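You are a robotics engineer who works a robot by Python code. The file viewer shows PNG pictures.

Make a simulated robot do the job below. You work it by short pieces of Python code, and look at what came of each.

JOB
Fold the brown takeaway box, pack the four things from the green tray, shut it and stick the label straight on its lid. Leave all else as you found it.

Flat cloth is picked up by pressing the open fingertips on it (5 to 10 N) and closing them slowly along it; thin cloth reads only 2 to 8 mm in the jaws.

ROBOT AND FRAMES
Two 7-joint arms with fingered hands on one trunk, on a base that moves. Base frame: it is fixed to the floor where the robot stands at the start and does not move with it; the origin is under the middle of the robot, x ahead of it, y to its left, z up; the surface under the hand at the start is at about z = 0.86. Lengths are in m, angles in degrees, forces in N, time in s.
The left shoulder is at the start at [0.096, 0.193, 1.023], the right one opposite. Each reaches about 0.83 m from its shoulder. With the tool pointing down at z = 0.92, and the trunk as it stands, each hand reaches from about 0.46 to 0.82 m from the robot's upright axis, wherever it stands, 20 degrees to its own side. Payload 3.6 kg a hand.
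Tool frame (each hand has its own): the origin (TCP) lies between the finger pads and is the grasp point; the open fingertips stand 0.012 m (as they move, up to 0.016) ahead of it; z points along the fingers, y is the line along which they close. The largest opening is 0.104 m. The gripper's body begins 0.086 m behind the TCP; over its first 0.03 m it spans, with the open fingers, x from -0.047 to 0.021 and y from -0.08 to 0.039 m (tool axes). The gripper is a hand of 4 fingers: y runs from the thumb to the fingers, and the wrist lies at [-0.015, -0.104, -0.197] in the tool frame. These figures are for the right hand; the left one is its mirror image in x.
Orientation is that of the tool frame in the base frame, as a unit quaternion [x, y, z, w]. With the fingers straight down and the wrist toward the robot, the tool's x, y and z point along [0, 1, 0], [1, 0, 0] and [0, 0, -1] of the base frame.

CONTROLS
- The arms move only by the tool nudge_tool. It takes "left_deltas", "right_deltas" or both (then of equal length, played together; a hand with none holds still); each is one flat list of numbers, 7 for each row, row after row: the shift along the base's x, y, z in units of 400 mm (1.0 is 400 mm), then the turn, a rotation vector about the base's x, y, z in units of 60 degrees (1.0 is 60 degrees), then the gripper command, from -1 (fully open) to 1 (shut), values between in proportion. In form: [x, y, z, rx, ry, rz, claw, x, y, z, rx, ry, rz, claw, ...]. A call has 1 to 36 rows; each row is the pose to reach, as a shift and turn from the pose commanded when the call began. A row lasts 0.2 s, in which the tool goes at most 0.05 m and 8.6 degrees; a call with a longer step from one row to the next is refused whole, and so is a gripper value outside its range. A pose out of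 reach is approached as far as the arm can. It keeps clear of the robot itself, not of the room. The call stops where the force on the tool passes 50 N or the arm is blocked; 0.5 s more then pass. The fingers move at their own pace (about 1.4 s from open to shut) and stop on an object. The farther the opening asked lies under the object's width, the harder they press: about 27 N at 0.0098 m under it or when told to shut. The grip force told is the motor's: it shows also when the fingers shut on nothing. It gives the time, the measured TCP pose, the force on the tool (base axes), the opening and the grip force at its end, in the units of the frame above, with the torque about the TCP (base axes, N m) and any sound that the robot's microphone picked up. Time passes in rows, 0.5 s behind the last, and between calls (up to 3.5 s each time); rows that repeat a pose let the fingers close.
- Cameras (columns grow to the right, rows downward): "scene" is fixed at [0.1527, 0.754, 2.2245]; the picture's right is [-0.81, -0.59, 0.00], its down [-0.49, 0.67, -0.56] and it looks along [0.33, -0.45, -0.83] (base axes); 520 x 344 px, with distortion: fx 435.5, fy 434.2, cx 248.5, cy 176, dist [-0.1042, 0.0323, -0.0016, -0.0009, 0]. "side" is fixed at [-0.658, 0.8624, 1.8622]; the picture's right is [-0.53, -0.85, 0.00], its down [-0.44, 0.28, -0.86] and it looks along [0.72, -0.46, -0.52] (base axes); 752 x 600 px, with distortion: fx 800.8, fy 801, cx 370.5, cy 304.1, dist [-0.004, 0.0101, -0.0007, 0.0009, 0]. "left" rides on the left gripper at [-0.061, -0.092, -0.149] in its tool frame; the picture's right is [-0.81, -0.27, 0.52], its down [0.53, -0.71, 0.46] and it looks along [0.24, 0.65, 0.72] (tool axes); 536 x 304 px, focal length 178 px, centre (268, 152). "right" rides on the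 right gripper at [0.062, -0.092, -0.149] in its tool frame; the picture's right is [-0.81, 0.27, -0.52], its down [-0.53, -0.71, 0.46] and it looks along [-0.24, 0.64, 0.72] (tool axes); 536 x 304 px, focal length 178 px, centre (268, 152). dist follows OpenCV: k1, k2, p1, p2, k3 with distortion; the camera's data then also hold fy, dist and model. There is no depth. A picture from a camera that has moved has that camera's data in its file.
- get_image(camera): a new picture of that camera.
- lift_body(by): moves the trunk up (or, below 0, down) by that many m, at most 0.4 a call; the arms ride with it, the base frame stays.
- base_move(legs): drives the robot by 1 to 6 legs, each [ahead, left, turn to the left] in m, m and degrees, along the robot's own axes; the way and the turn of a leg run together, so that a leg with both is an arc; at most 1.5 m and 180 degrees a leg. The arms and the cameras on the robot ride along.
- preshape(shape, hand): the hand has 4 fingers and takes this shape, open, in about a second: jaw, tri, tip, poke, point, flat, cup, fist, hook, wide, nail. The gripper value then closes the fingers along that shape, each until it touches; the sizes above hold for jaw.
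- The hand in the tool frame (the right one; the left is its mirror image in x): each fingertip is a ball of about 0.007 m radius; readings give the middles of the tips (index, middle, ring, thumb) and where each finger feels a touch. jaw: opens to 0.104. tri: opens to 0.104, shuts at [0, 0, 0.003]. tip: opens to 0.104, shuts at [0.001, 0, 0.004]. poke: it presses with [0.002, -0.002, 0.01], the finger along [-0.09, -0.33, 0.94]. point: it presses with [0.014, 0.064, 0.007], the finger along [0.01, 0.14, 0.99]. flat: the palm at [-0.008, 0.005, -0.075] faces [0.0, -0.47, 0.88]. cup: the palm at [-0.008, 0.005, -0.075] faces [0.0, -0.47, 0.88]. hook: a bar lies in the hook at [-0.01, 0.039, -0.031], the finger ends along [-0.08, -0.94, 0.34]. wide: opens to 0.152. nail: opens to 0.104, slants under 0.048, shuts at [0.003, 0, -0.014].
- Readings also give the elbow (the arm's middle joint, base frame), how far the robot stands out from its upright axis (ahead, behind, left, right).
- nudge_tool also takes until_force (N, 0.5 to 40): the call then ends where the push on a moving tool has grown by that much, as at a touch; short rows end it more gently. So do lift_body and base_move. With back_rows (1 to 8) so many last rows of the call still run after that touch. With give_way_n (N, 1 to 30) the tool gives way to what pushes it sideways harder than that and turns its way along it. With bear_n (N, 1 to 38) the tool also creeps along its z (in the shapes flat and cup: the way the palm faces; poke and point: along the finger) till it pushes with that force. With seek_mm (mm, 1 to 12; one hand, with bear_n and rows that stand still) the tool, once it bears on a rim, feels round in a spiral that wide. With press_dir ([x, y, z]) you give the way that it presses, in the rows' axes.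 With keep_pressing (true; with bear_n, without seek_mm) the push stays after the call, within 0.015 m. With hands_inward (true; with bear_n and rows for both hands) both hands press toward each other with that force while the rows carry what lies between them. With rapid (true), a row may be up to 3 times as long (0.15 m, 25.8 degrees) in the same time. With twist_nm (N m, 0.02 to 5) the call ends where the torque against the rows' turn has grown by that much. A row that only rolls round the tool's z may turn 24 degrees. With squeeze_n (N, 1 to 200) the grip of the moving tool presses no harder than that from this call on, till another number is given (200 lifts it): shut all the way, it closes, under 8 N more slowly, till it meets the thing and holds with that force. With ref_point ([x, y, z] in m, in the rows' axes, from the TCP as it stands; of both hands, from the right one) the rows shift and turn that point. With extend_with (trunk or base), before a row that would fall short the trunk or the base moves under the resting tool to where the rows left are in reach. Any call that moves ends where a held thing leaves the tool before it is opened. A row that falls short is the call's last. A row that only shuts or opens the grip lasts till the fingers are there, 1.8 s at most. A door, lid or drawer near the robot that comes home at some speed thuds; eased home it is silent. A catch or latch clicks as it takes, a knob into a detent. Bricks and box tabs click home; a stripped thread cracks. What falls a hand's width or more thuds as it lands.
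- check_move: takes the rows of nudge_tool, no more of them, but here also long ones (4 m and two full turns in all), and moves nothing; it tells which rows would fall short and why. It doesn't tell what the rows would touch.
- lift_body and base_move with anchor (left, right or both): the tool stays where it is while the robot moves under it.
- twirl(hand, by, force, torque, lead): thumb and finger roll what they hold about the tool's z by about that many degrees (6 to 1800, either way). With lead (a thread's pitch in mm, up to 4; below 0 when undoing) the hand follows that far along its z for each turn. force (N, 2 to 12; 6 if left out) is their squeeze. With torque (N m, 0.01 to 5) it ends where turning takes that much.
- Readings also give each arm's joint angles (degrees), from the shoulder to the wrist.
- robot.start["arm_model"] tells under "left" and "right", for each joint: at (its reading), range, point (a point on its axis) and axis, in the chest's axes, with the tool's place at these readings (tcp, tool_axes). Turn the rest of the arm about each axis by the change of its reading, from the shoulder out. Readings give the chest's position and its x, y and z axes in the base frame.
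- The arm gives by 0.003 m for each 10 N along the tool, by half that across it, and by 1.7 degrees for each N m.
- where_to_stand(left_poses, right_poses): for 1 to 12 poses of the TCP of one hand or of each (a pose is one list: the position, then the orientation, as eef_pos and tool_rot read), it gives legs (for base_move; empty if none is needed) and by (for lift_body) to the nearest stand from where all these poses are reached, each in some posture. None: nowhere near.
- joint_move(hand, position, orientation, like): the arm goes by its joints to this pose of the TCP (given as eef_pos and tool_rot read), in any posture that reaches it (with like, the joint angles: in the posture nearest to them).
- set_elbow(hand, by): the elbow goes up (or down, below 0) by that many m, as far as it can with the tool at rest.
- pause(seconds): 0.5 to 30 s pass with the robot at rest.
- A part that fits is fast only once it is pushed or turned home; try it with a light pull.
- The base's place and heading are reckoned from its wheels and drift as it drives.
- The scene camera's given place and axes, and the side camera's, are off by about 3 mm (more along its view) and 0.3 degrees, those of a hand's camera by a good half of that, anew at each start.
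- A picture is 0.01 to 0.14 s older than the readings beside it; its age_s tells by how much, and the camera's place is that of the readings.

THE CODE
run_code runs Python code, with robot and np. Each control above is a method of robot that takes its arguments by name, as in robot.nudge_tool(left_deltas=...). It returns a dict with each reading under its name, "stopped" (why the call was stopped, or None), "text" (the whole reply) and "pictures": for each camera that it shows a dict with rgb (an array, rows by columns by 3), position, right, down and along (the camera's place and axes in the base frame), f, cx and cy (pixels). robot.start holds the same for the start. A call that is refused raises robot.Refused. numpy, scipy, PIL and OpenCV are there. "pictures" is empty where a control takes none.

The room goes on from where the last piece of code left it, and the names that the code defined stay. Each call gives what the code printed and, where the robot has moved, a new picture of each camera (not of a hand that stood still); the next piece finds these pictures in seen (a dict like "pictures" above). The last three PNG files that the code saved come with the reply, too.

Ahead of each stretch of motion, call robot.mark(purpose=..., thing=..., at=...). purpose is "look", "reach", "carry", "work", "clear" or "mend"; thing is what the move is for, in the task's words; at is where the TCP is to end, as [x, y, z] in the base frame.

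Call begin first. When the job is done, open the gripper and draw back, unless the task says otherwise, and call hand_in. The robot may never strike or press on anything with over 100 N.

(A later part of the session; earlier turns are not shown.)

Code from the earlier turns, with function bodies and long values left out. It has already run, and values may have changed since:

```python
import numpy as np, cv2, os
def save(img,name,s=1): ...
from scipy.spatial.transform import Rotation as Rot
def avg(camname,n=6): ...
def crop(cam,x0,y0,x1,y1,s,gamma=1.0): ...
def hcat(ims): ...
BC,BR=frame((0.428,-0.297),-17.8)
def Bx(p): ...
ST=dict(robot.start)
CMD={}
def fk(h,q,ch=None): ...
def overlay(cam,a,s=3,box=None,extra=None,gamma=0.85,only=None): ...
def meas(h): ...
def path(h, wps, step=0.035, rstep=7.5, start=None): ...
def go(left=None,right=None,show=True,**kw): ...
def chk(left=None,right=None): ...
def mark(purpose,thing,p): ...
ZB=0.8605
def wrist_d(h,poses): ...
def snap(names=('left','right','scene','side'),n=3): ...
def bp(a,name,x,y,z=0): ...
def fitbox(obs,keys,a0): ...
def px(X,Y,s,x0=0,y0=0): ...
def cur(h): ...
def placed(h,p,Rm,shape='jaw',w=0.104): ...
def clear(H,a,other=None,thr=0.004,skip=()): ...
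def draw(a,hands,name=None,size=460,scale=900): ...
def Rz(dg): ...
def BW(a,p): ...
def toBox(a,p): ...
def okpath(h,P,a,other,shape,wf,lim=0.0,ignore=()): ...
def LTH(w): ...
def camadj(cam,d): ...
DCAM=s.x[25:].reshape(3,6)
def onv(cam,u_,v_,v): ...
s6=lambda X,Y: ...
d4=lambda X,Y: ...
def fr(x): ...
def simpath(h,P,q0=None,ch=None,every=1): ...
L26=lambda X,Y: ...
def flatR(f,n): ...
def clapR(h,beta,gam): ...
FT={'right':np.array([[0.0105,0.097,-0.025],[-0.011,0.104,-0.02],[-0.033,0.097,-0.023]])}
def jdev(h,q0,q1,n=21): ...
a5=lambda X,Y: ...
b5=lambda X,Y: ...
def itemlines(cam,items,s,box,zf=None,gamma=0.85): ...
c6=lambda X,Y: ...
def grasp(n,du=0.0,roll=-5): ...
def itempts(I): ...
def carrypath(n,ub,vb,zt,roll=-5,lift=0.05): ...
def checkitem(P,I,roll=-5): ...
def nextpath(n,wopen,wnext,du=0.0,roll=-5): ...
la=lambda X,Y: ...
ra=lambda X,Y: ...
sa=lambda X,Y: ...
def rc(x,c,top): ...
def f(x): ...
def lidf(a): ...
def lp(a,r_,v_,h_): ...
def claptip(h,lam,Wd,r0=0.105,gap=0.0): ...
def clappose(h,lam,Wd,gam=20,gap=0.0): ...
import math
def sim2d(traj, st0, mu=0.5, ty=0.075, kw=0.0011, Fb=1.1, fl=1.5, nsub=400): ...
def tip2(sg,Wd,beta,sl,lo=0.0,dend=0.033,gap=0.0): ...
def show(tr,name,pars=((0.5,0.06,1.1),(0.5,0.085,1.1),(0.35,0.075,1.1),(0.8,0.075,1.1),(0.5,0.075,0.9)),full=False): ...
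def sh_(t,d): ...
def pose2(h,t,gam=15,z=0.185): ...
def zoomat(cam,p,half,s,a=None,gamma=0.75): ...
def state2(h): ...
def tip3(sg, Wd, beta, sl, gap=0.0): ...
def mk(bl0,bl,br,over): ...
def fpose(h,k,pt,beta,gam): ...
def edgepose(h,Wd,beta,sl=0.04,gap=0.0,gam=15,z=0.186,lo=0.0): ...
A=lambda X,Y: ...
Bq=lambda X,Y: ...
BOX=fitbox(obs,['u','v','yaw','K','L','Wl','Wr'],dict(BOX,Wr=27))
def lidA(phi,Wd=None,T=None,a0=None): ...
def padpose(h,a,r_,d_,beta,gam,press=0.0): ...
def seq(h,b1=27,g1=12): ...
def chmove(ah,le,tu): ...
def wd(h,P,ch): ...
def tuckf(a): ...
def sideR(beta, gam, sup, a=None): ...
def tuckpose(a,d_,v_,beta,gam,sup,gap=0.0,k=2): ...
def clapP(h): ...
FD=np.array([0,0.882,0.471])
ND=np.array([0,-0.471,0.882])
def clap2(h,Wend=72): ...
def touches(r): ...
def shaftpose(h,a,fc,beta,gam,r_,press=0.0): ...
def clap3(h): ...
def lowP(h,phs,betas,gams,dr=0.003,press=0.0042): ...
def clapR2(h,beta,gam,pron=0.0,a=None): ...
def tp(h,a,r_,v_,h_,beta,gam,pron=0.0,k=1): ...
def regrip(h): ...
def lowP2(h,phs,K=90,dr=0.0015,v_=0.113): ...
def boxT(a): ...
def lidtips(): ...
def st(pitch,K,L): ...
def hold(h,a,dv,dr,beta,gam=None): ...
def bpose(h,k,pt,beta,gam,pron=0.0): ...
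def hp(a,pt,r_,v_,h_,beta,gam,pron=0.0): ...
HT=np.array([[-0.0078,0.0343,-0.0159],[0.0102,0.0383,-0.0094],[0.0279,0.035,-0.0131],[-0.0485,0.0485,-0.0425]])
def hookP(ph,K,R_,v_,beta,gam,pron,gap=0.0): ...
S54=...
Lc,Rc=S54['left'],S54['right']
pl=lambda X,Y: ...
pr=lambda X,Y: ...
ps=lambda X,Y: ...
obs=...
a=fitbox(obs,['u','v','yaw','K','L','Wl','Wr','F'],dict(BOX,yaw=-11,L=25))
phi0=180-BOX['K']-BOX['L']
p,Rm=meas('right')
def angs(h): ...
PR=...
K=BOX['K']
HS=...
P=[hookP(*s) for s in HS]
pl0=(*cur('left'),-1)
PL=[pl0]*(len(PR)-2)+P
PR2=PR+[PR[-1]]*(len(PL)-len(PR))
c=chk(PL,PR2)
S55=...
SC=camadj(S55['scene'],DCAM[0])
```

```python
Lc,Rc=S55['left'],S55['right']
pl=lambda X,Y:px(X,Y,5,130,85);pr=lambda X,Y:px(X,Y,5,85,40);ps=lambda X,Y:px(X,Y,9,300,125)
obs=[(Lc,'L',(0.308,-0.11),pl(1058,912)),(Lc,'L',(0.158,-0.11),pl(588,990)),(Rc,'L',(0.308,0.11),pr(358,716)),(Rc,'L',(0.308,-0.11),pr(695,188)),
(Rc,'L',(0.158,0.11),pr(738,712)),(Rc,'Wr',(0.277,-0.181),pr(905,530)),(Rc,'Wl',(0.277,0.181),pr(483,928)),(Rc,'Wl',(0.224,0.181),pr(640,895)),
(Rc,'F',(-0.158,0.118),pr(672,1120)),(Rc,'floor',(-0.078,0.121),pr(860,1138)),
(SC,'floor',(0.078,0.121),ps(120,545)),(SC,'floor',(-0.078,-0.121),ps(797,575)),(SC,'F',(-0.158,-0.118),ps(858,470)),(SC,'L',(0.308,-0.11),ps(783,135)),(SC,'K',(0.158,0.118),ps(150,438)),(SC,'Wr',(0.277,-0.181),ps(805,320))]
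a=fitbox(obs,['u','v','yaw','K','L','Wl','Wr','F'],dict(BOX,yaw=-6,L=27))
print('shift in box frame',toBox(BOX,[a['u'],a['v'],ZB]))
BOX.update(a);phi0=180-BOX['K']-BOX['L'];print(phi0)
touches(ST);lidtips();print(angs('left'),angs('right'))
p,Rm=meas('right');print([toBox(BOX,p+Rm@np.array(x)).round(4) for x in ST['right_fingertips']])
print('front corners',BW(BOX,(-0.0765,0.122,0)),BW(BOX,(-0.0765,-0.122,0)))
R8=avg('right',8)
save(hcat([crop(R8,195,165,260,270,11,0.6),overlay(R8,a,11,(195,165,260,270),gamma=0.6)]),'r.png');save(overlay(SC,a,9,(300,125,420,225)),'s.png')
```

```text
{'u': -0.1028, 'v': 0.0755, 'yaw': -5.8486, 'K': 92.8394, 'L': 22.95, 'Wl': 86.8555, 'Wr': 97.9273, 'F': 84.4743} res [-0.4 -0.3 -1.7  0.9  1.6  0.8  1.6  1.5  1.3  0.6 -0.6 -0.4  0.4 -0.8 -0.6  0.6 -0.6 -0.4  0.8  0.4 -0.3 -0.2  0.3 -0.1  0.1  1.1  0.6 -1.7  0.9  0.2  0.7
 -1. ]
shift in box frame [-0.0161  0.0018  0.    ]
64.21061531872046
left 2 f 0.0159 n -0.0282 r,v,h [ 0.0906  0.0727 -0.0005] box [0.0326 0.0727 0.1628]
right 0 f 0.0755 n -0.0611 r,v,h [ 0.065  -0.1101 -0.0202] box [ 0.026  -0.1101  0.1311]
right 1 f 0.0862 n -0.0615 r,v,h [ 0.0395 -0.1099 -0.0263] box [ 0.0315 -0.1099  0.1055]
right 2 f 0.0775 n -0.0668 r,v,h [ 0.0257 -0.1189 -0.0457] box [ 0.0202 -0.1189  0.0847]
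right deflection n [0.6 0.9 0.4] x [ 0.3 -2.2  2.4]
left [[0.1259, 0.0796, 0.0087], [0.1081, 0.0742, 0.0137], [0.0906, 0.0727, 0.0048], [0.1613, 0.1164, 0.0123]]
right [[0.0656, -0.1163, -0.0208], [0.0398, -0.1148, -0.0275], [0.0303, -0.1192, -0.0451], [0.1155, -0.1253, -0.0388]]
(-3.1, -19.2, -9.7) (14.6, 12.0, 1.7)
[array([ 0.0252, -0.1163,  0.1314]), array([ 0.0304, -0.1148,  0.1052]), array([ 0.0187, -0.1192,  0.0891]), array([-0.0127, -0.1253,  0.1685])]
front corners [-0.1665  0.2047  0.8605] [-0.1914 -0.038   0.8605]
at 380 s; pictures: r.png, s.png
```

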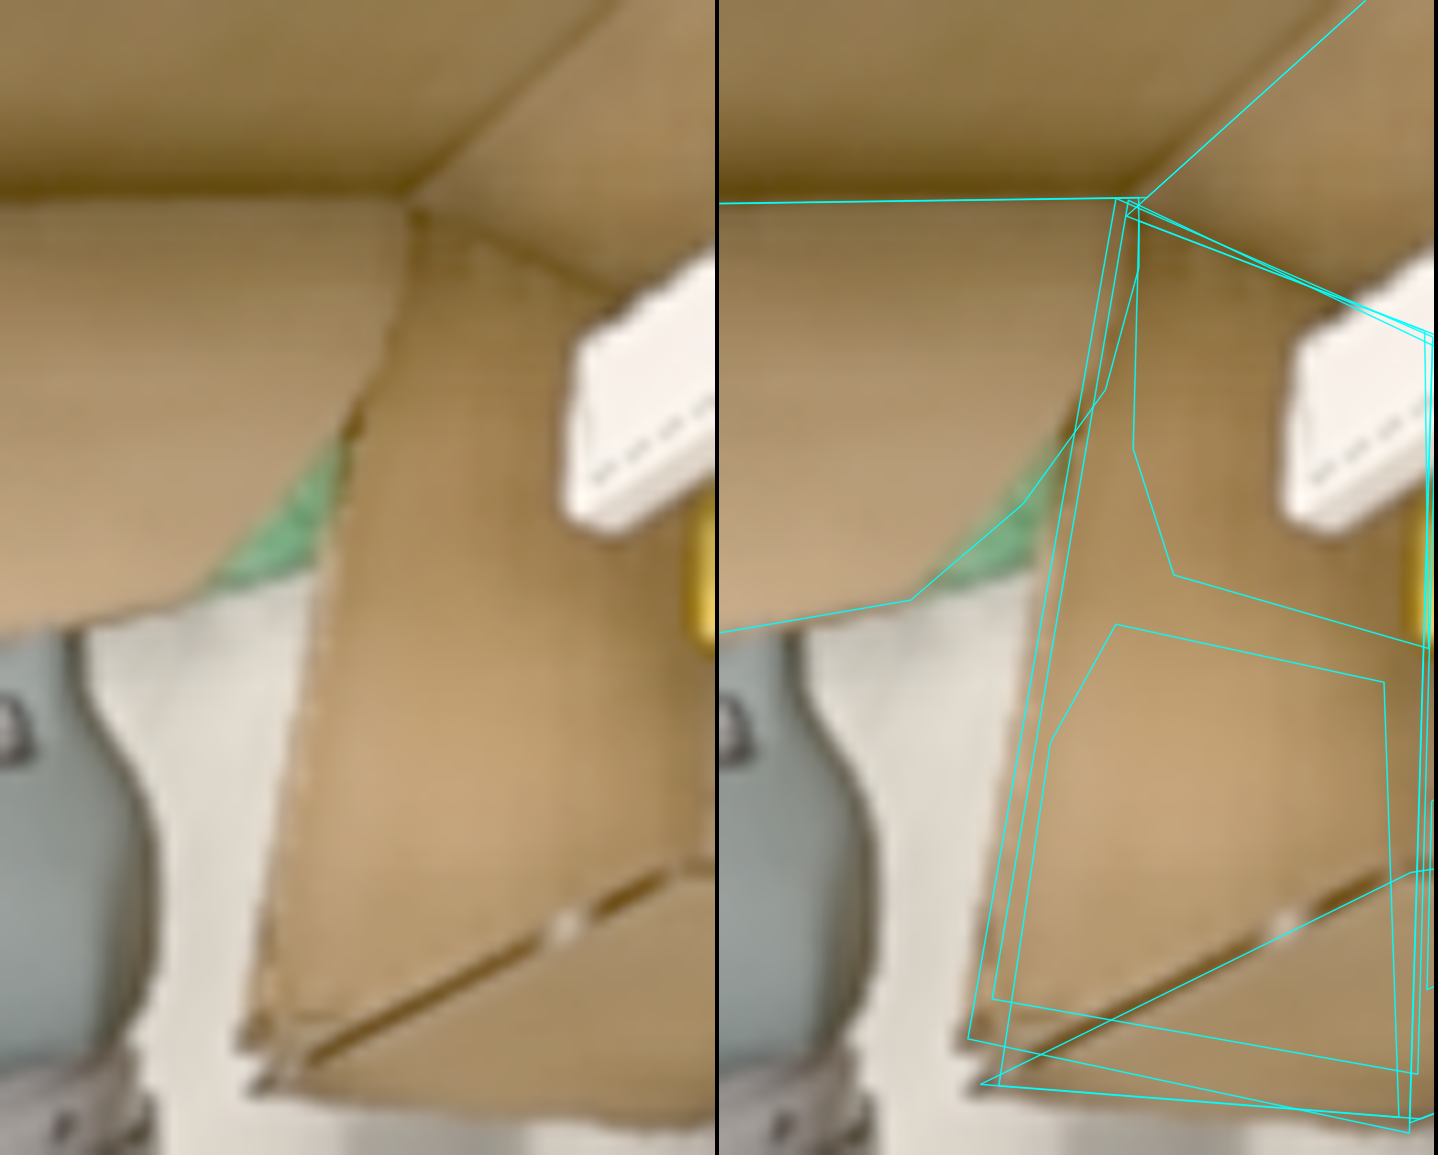

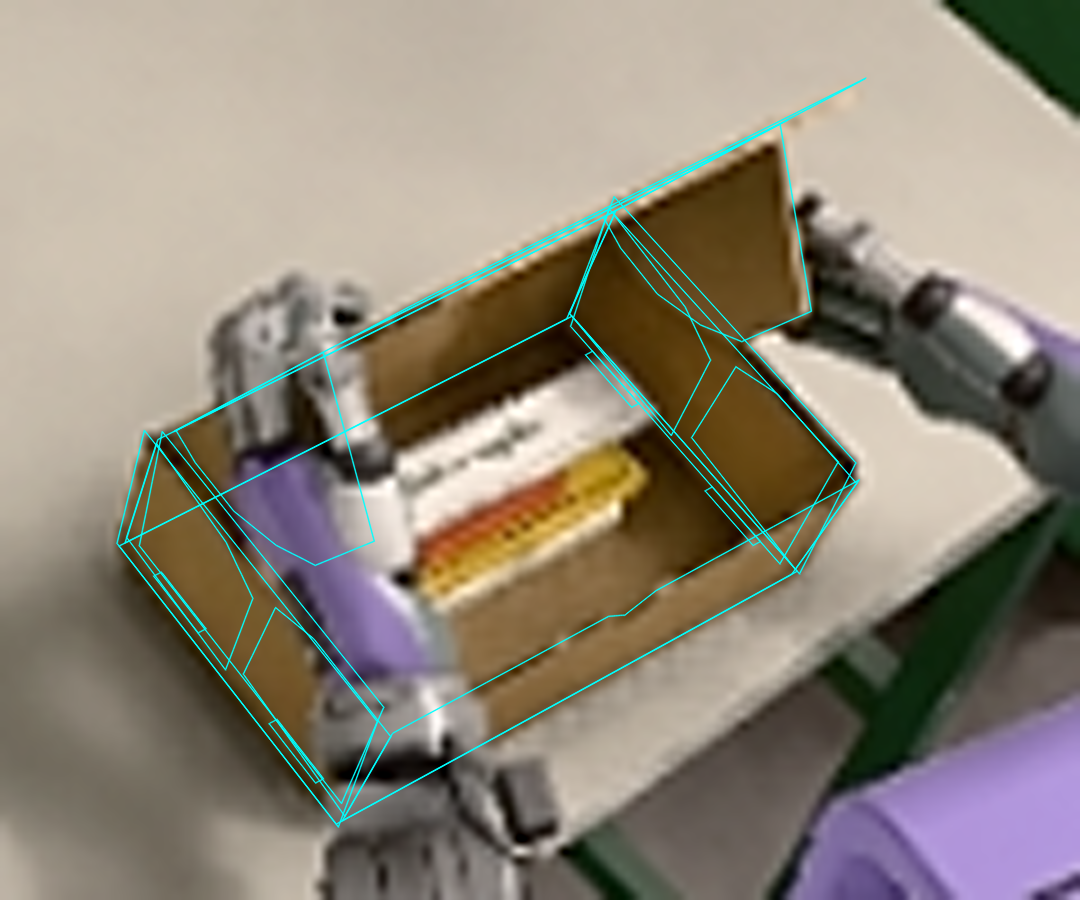

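```python
for h in ('left','right'):
    _,_,pts=fk(h,ST[h+'_joint angles']);print(h,'shoulder box',toBox(BOX,Bx(pts[1])).round(3))
def edgeP(ph,gap=0.0,beta=62,gam=-3,pron=90,vc=-0.035,fc=0.02,T=0,h='right'):
    a=lidA(ph,T=T);Rm=clapR2(h,beta,gam,pron);c=bp(a,'T',0.382,vc)
    pt=np.array([FT[h][1][0],0,0])+FD*fc+ND*(-0.067)
    return c+[0,0,0.001+gap]-Rm@pt,Rm,-1
e0=edgeP(phi0,0.02)
w0=bpose('right',2,(0.012,-0.135,0.105),20,10,4)
w1=bpose('right',1,(0.0,-0.165,0.21),40,4,45)
w2=bpose('right',1,(0.0,-0.125,0.315),56,-1,78)
PR=path('right',[w0,w1,w2,e0],step=0.04,rstep=8)
print(len(PR))
# left: turn about the ring tip
p,Rm=cur('left');c=p+Rm@HT[2];R2=Rz(10)@Rm;ql=(c-R2@HT[2],R2,-1)
PL=path('left',[ql],rstep=3);PL=PL+[PL[-1]]*(len(PR)-len(PL))
HL=placed('left',ql[0],ql[1],'flat');HL={k:HL[k] for k in ('palm','wrist','cam','thumb')}
print(okpath('right',PR[2:],BOX,HL,'flat',lambda g:0.104,lim=0.008))
dn=[edgeP(ph) for ph in (64,58,52,44,36,27,18)]
c=chk(PL+[PL[-1]]*len(dn),PR+dn);print(wrist_d('right',PR+dn));q=simpath('right',PR+dn,every=2)
for ph,qq in zip((64,58,52,44,36,27,18),dn): print(ph,clear(placed('right',qq[0],qq[1],'flat'),lidA(ph),thr=0.006))
save(np.vstack([draw(BOX,[HL,placed('right',*dn[0][:2],'flat')],size=600,scale=850),draw(lidA(18),[{},placed('right',*dn[-1][:2],'flat')],size=600,scale=850)]),'c.png')
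```

```text
left shoulder box [-0.416  0.221  0.446]
right shoulder box [-0.458 -0.162  0.446]
16
True
every row is in reach
left fingertips at the last pose, as now bent (base frame): [[0.406, -0.132, 1.057], [0.416, -0.141, 1.043], [0.415, -0.142, 1.023], [0.403, -0.094, 1.091]]
right fingertips at the last pose, as now bent (base frame): [[0.239, -0.118, 1.012], [0.262, -0.13, 1.013], [0.267, -0.15, 1.013], [0.186, -0.124, 1.01]]
[0.389 0.391 0.392 0.393 0.394 0.394 0.394 0.391 0.389 0.387 0.385 0.384 0.373 0.364 0.359 0.357 0.363 0.347 0.335 0.325 0.321 0.325 0.339]
0 [-0.188 -0.009  1.007] [ 25.  61. -56. 111.  19.  10. 119.] err 0.0 elbow [-0.57 -0.31  1.15]
2 [-0.199 -0.037  1.017] [ 45.  70. -75. 110.  19.  17. 113.] err 0.0 elbow [-0.55 -0.33  1.2 ]
4 [-0.211 -0.064  1.027] [ 61.  75. -89. 110.   5.  22. 117.] err 0.0 elbow [-0.55 -0.34  1.24]
6 [-0.222 -0.092  1.037] [ 70.  78. -92. 110. -13.  28. 123.] err 0.0 elbow [-0.56 -0.35  1.26]
8 [-0.208 -0.094  1.066] [ 75.  79. -90. 111. -23.  29. 123.] err 0.0 elbow [-0.56 -0.35  1.27]
10 [-0.194 -0.096  1.096] [ 80.  78. -87. 112. -32.  32. 122.] err 0.0 elbow [-0.55 -0.35  1.28]
12 [-0.178 -0.064  1.107] [ 84.  74. -89. 115. -40.  28. 123.] err 0.0 elbow [-0.53 -0.35  1.28]
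14 [-0.159  0.002  1.1  ] [  94.   64. -102.  118.  -47.   15.  127.] err 0.0 elbow [-0.47 -0.34  1.29]
16 [-0.15   0.036  1.076] [  97.   57. -110.  117.  -41.    6.  117.] err 0.0 elbow [-0.44 -0.32  1.29]
18 [-0.189  0.04   1.051] [  94.   61. -114.  124.  -35.    1.  106.] err 0.0 elbow [-0.46 -0.33  1.28]
20 [-0.232  0.044  1.007] [  79.   64. -108.  127.  -31.   -2.   92.] err 0.0 elbow [-0.49 -0.33  1.24]
22 [-0.264  0.047  0.944] [ 51.  64. -90. 123. -35.   0.  82.] err 0.0 elbow [-0.52 -0.32  1.19]
64 ['idx-T -4', 'mid-T -7', 'ring-T -2', 'palm-T -5']
58 ['idx-T -4', 'mid-T -7', 'ring-T -2', 'palm-T -5']
52 ['idx-T -4', 'mid-T -7', 'ring-T -2', 'palm-T -5']
44 ['idx-T -4', 'mid-T -7', 'ring-T -2', 'palm-T -5']
36 ['idx-T -4', 'mid-T -7', 'ring-T -2', 'palm-T -5']
27 ['idx-T -4', 'mid-T -7', 'ring-T -2', 'palm-T -5']
18 ['idx-T -4', 'mid-T -7', 'ring-T -3', 'palm-T -5']
at 380 s; pictures: scene, side, c.png
```

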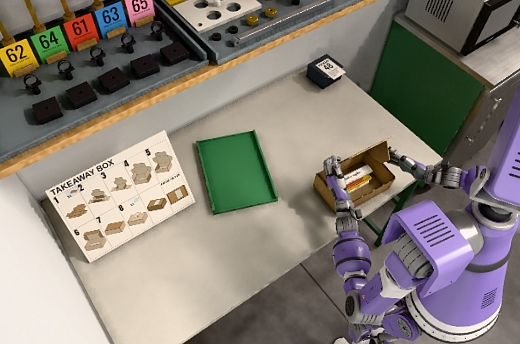

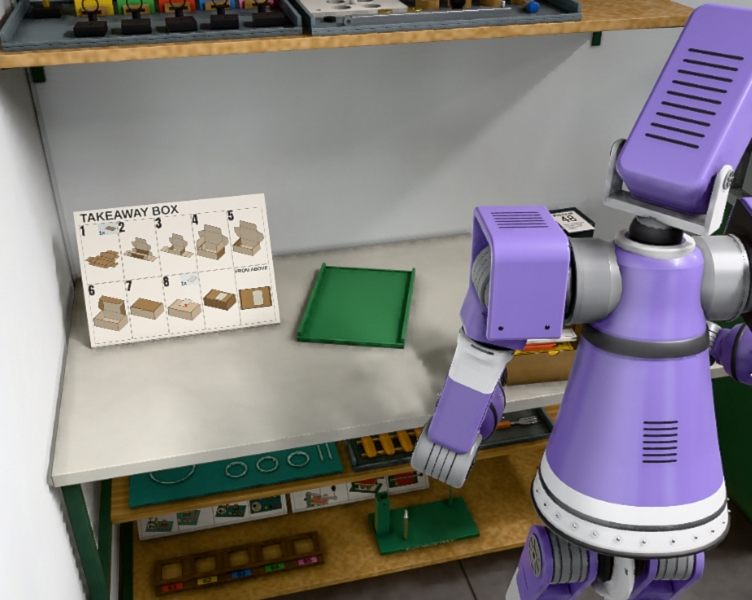

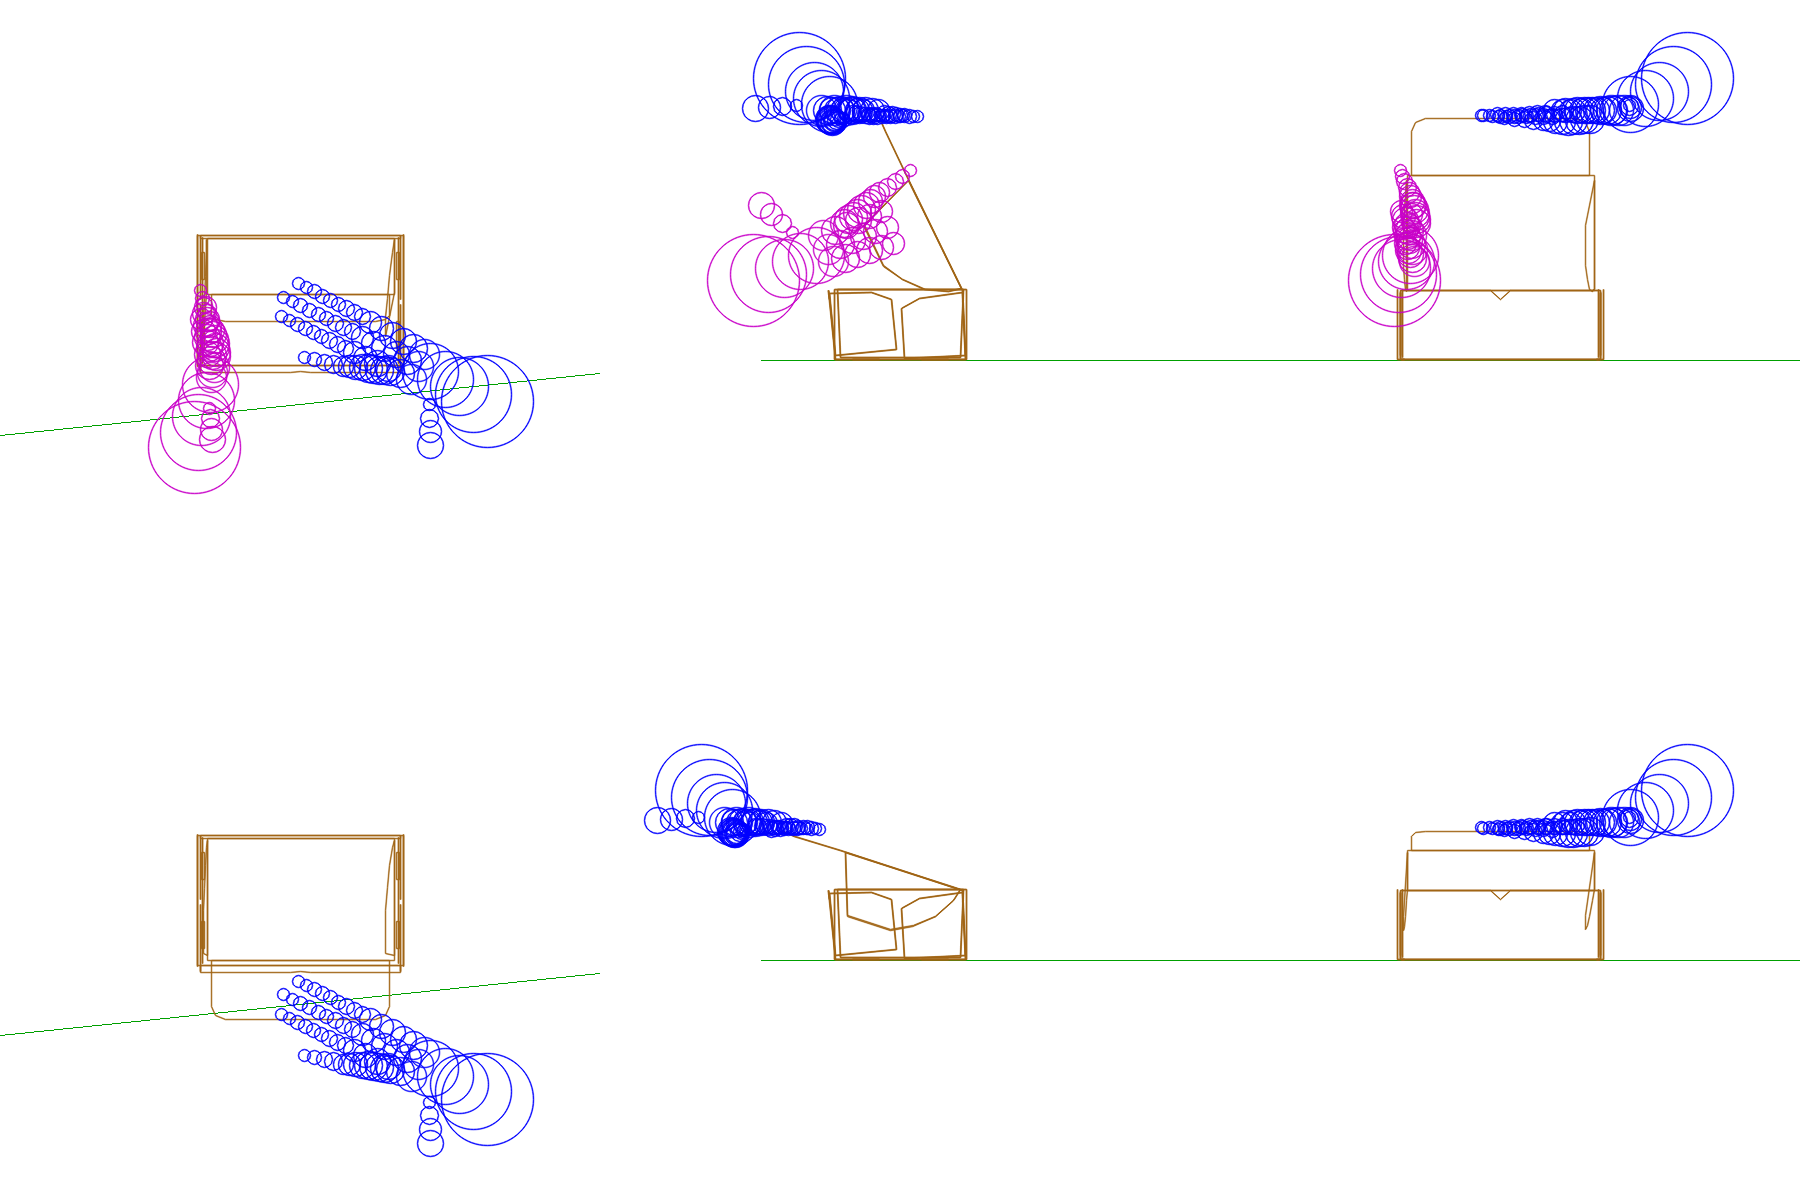

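```python
mark('reach','lid of the takeaway box',PR[-1][0])
r=go(left=PL,right=PR);touches(r);lidtips();print(angs('left'),angs('right'))
for h in ('left','right'): print(h,'F box',(np.array(r[h+'_wrist_force'])@BR@Rz(BOX['yaw'])).round(1))
S56=snap();BOX.update(Wl=98,Wr=88)
save(overlay(S56['left'],BOX,3),'l.png');save(overlay(S56['right'],BOX,3),'r.png');save(overlay(camadj(S56['scene'],DCAM[0]),BOX,8,(290,105,440,225)),'s.png')
```

```text
t 383.8 stopped: None
  left B [-0.0857  0.1176  1.048 ] y [0.8  0.57 0.21] z [ 0.5  -0.81  0.3 ] F_B [0.4 1.5 2.9] w 0.04 gf 0.1 q [-0.6, 4.5, -17.4, 97.6, 24.8, 25.9, 65.8]
  right B [-0.1505  0.0375  1.0925] y [0.48 0.71 0.51] z [ 0.29  0.42 -0.86] F_B [-0.9 -0.5  0.7] w 0.0 gf 0.0 q [76.9, 59.3, -83.2, 119.2, -81.8, 18.9, 154.2]
  > left_touch: [-, -, [0.0289, 0.027, -0.0188], [-0.0021, -0.0122, -0.0863]]
  > left joints allow a turn about the tool's z of: [320.0, -20.0]
  > right joints allow a turn about the tool's z of: [0.0, 0.0]
left 2 f 0.0150 n -0.0293 r,v,h [ 0.089   0.0725 -0.0022] box [0.0317 0.0725 0.1606]
left 3 f -0.0514 n -0.0704 r,v,h [ 0.124   0.1013 -0.0729] box [-0.0471  0.1013  0.1613]
right deflection n [4.7 0.2 0. ] x [-0.4 -0.4  0.4]
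left [[0.1247, 0.0774, 0.0073], [0.1065, 0.0741, 0.0129], [0.0881, 0.0718, 0.0031], [0.1629, 0.1109, 0.0058]]
right [[0.2355, 0.0244, 0.0104], [0.2288, 0.0244, 0.0349], [0.2225, 0.0045, 0.048], [0.2577, -0.0023, -0.031]]
(-13.0, -18.8, -10.0) (62.0, -2.7, 90.2)
left F box [0.2 1.5 2.9]
right F box [-0.8 -0.6  0.7]
at 384 s; pictures: scene, right, left, side, l.png, r.png, s.png
```

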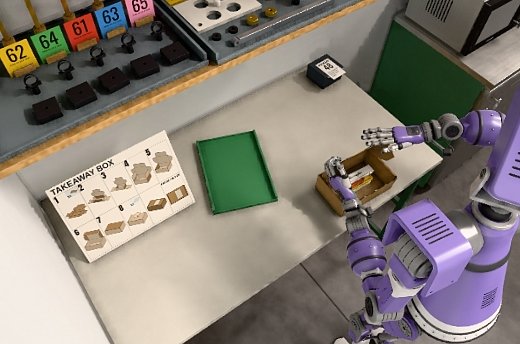

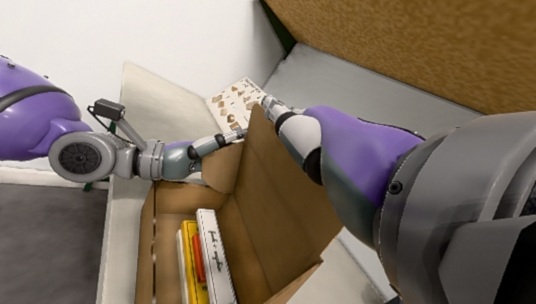

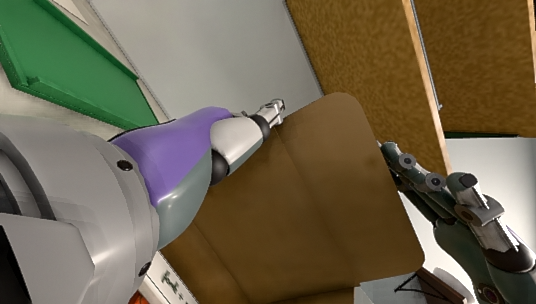

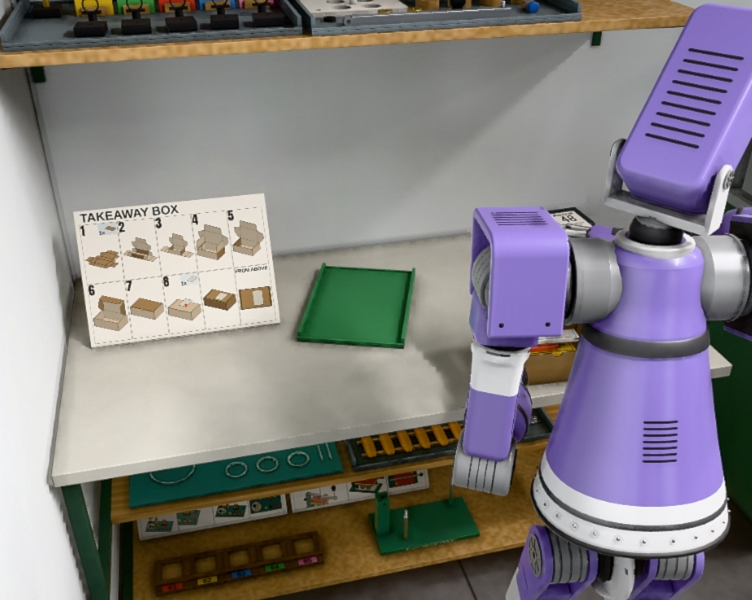

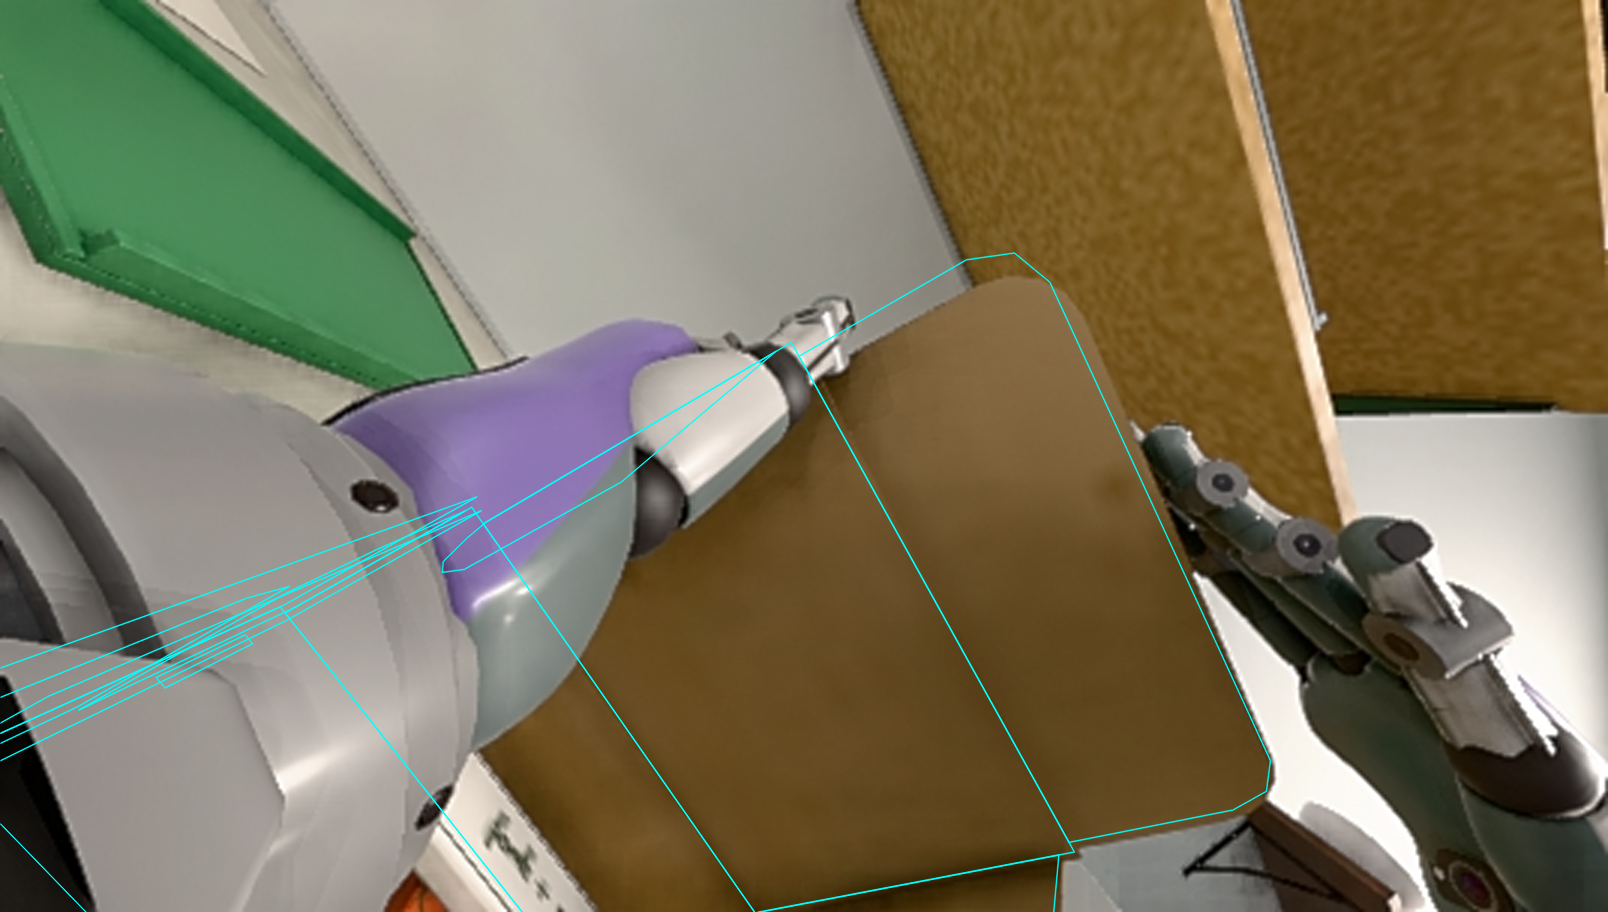

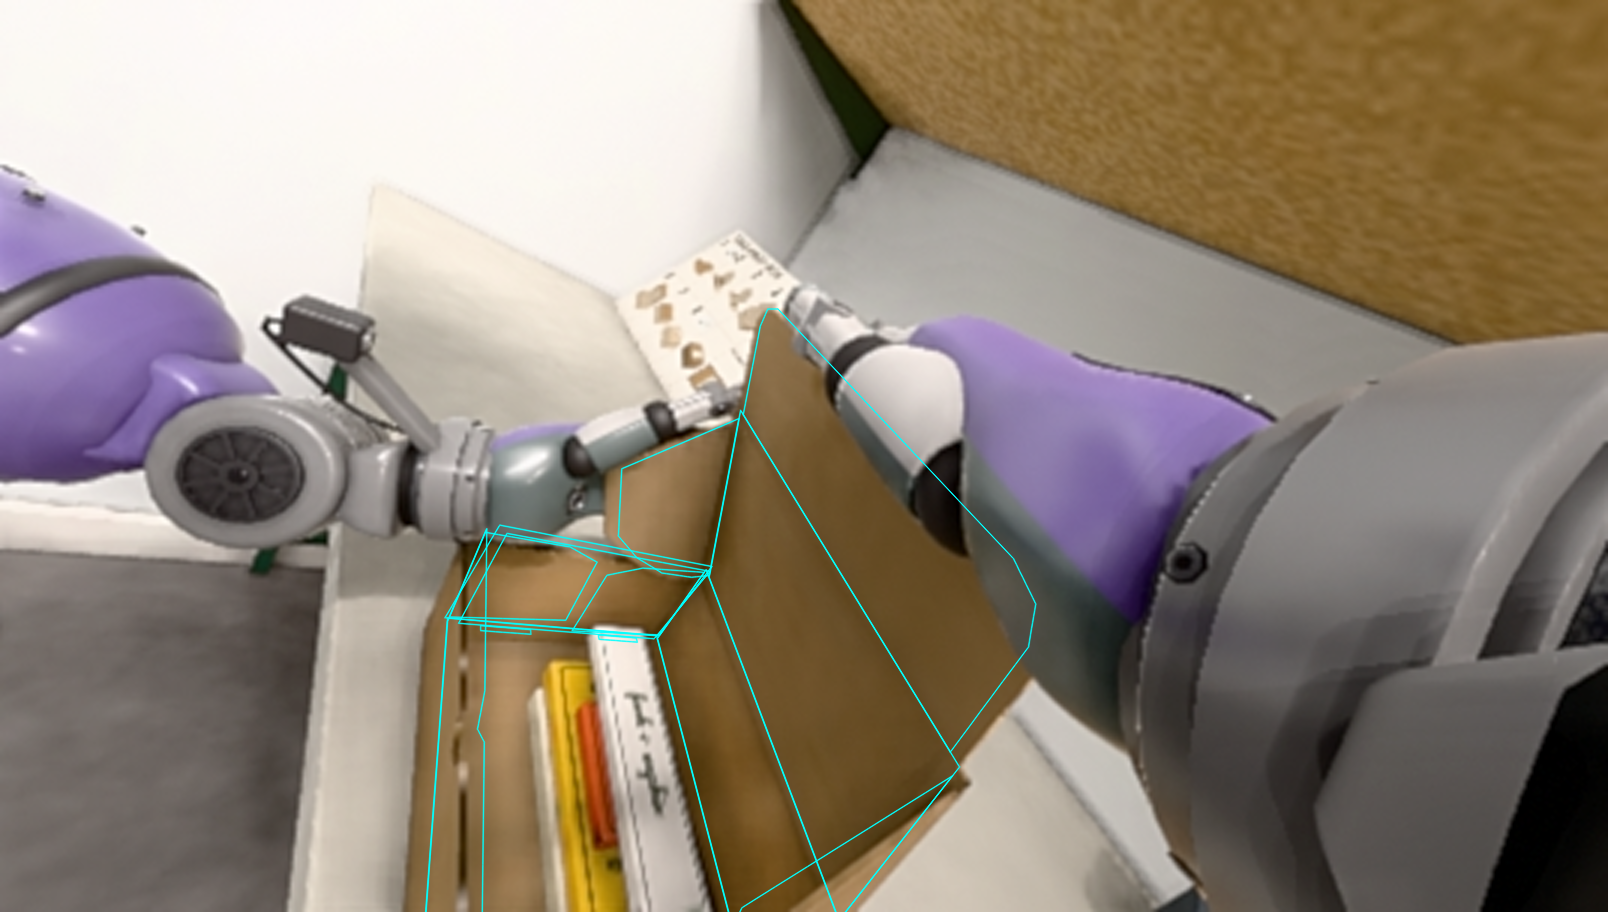

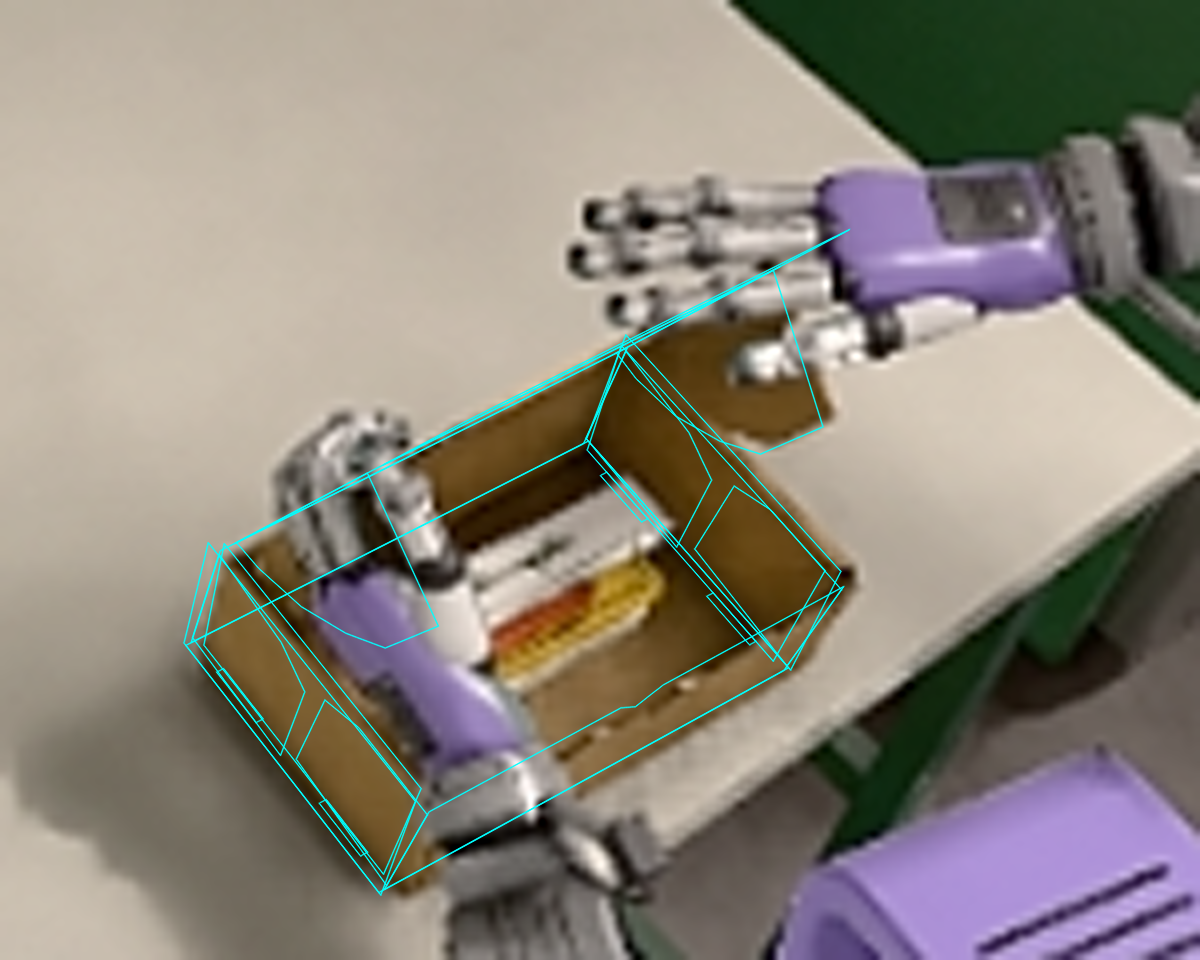

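```python
save(crop(S56['left'],130,80,440,304,4.5,0.6),'l.png');save(crop(S56['right'],120,95,370,304,5.5,0.6),'r.png')
SC=camadj(avg('scene',6),DCAM[0]);save(crop(SC,305,135,415,225,11,0.6),'s.png')
```

```text
at 384 s; pictures: l.png, r.png, s.png
```

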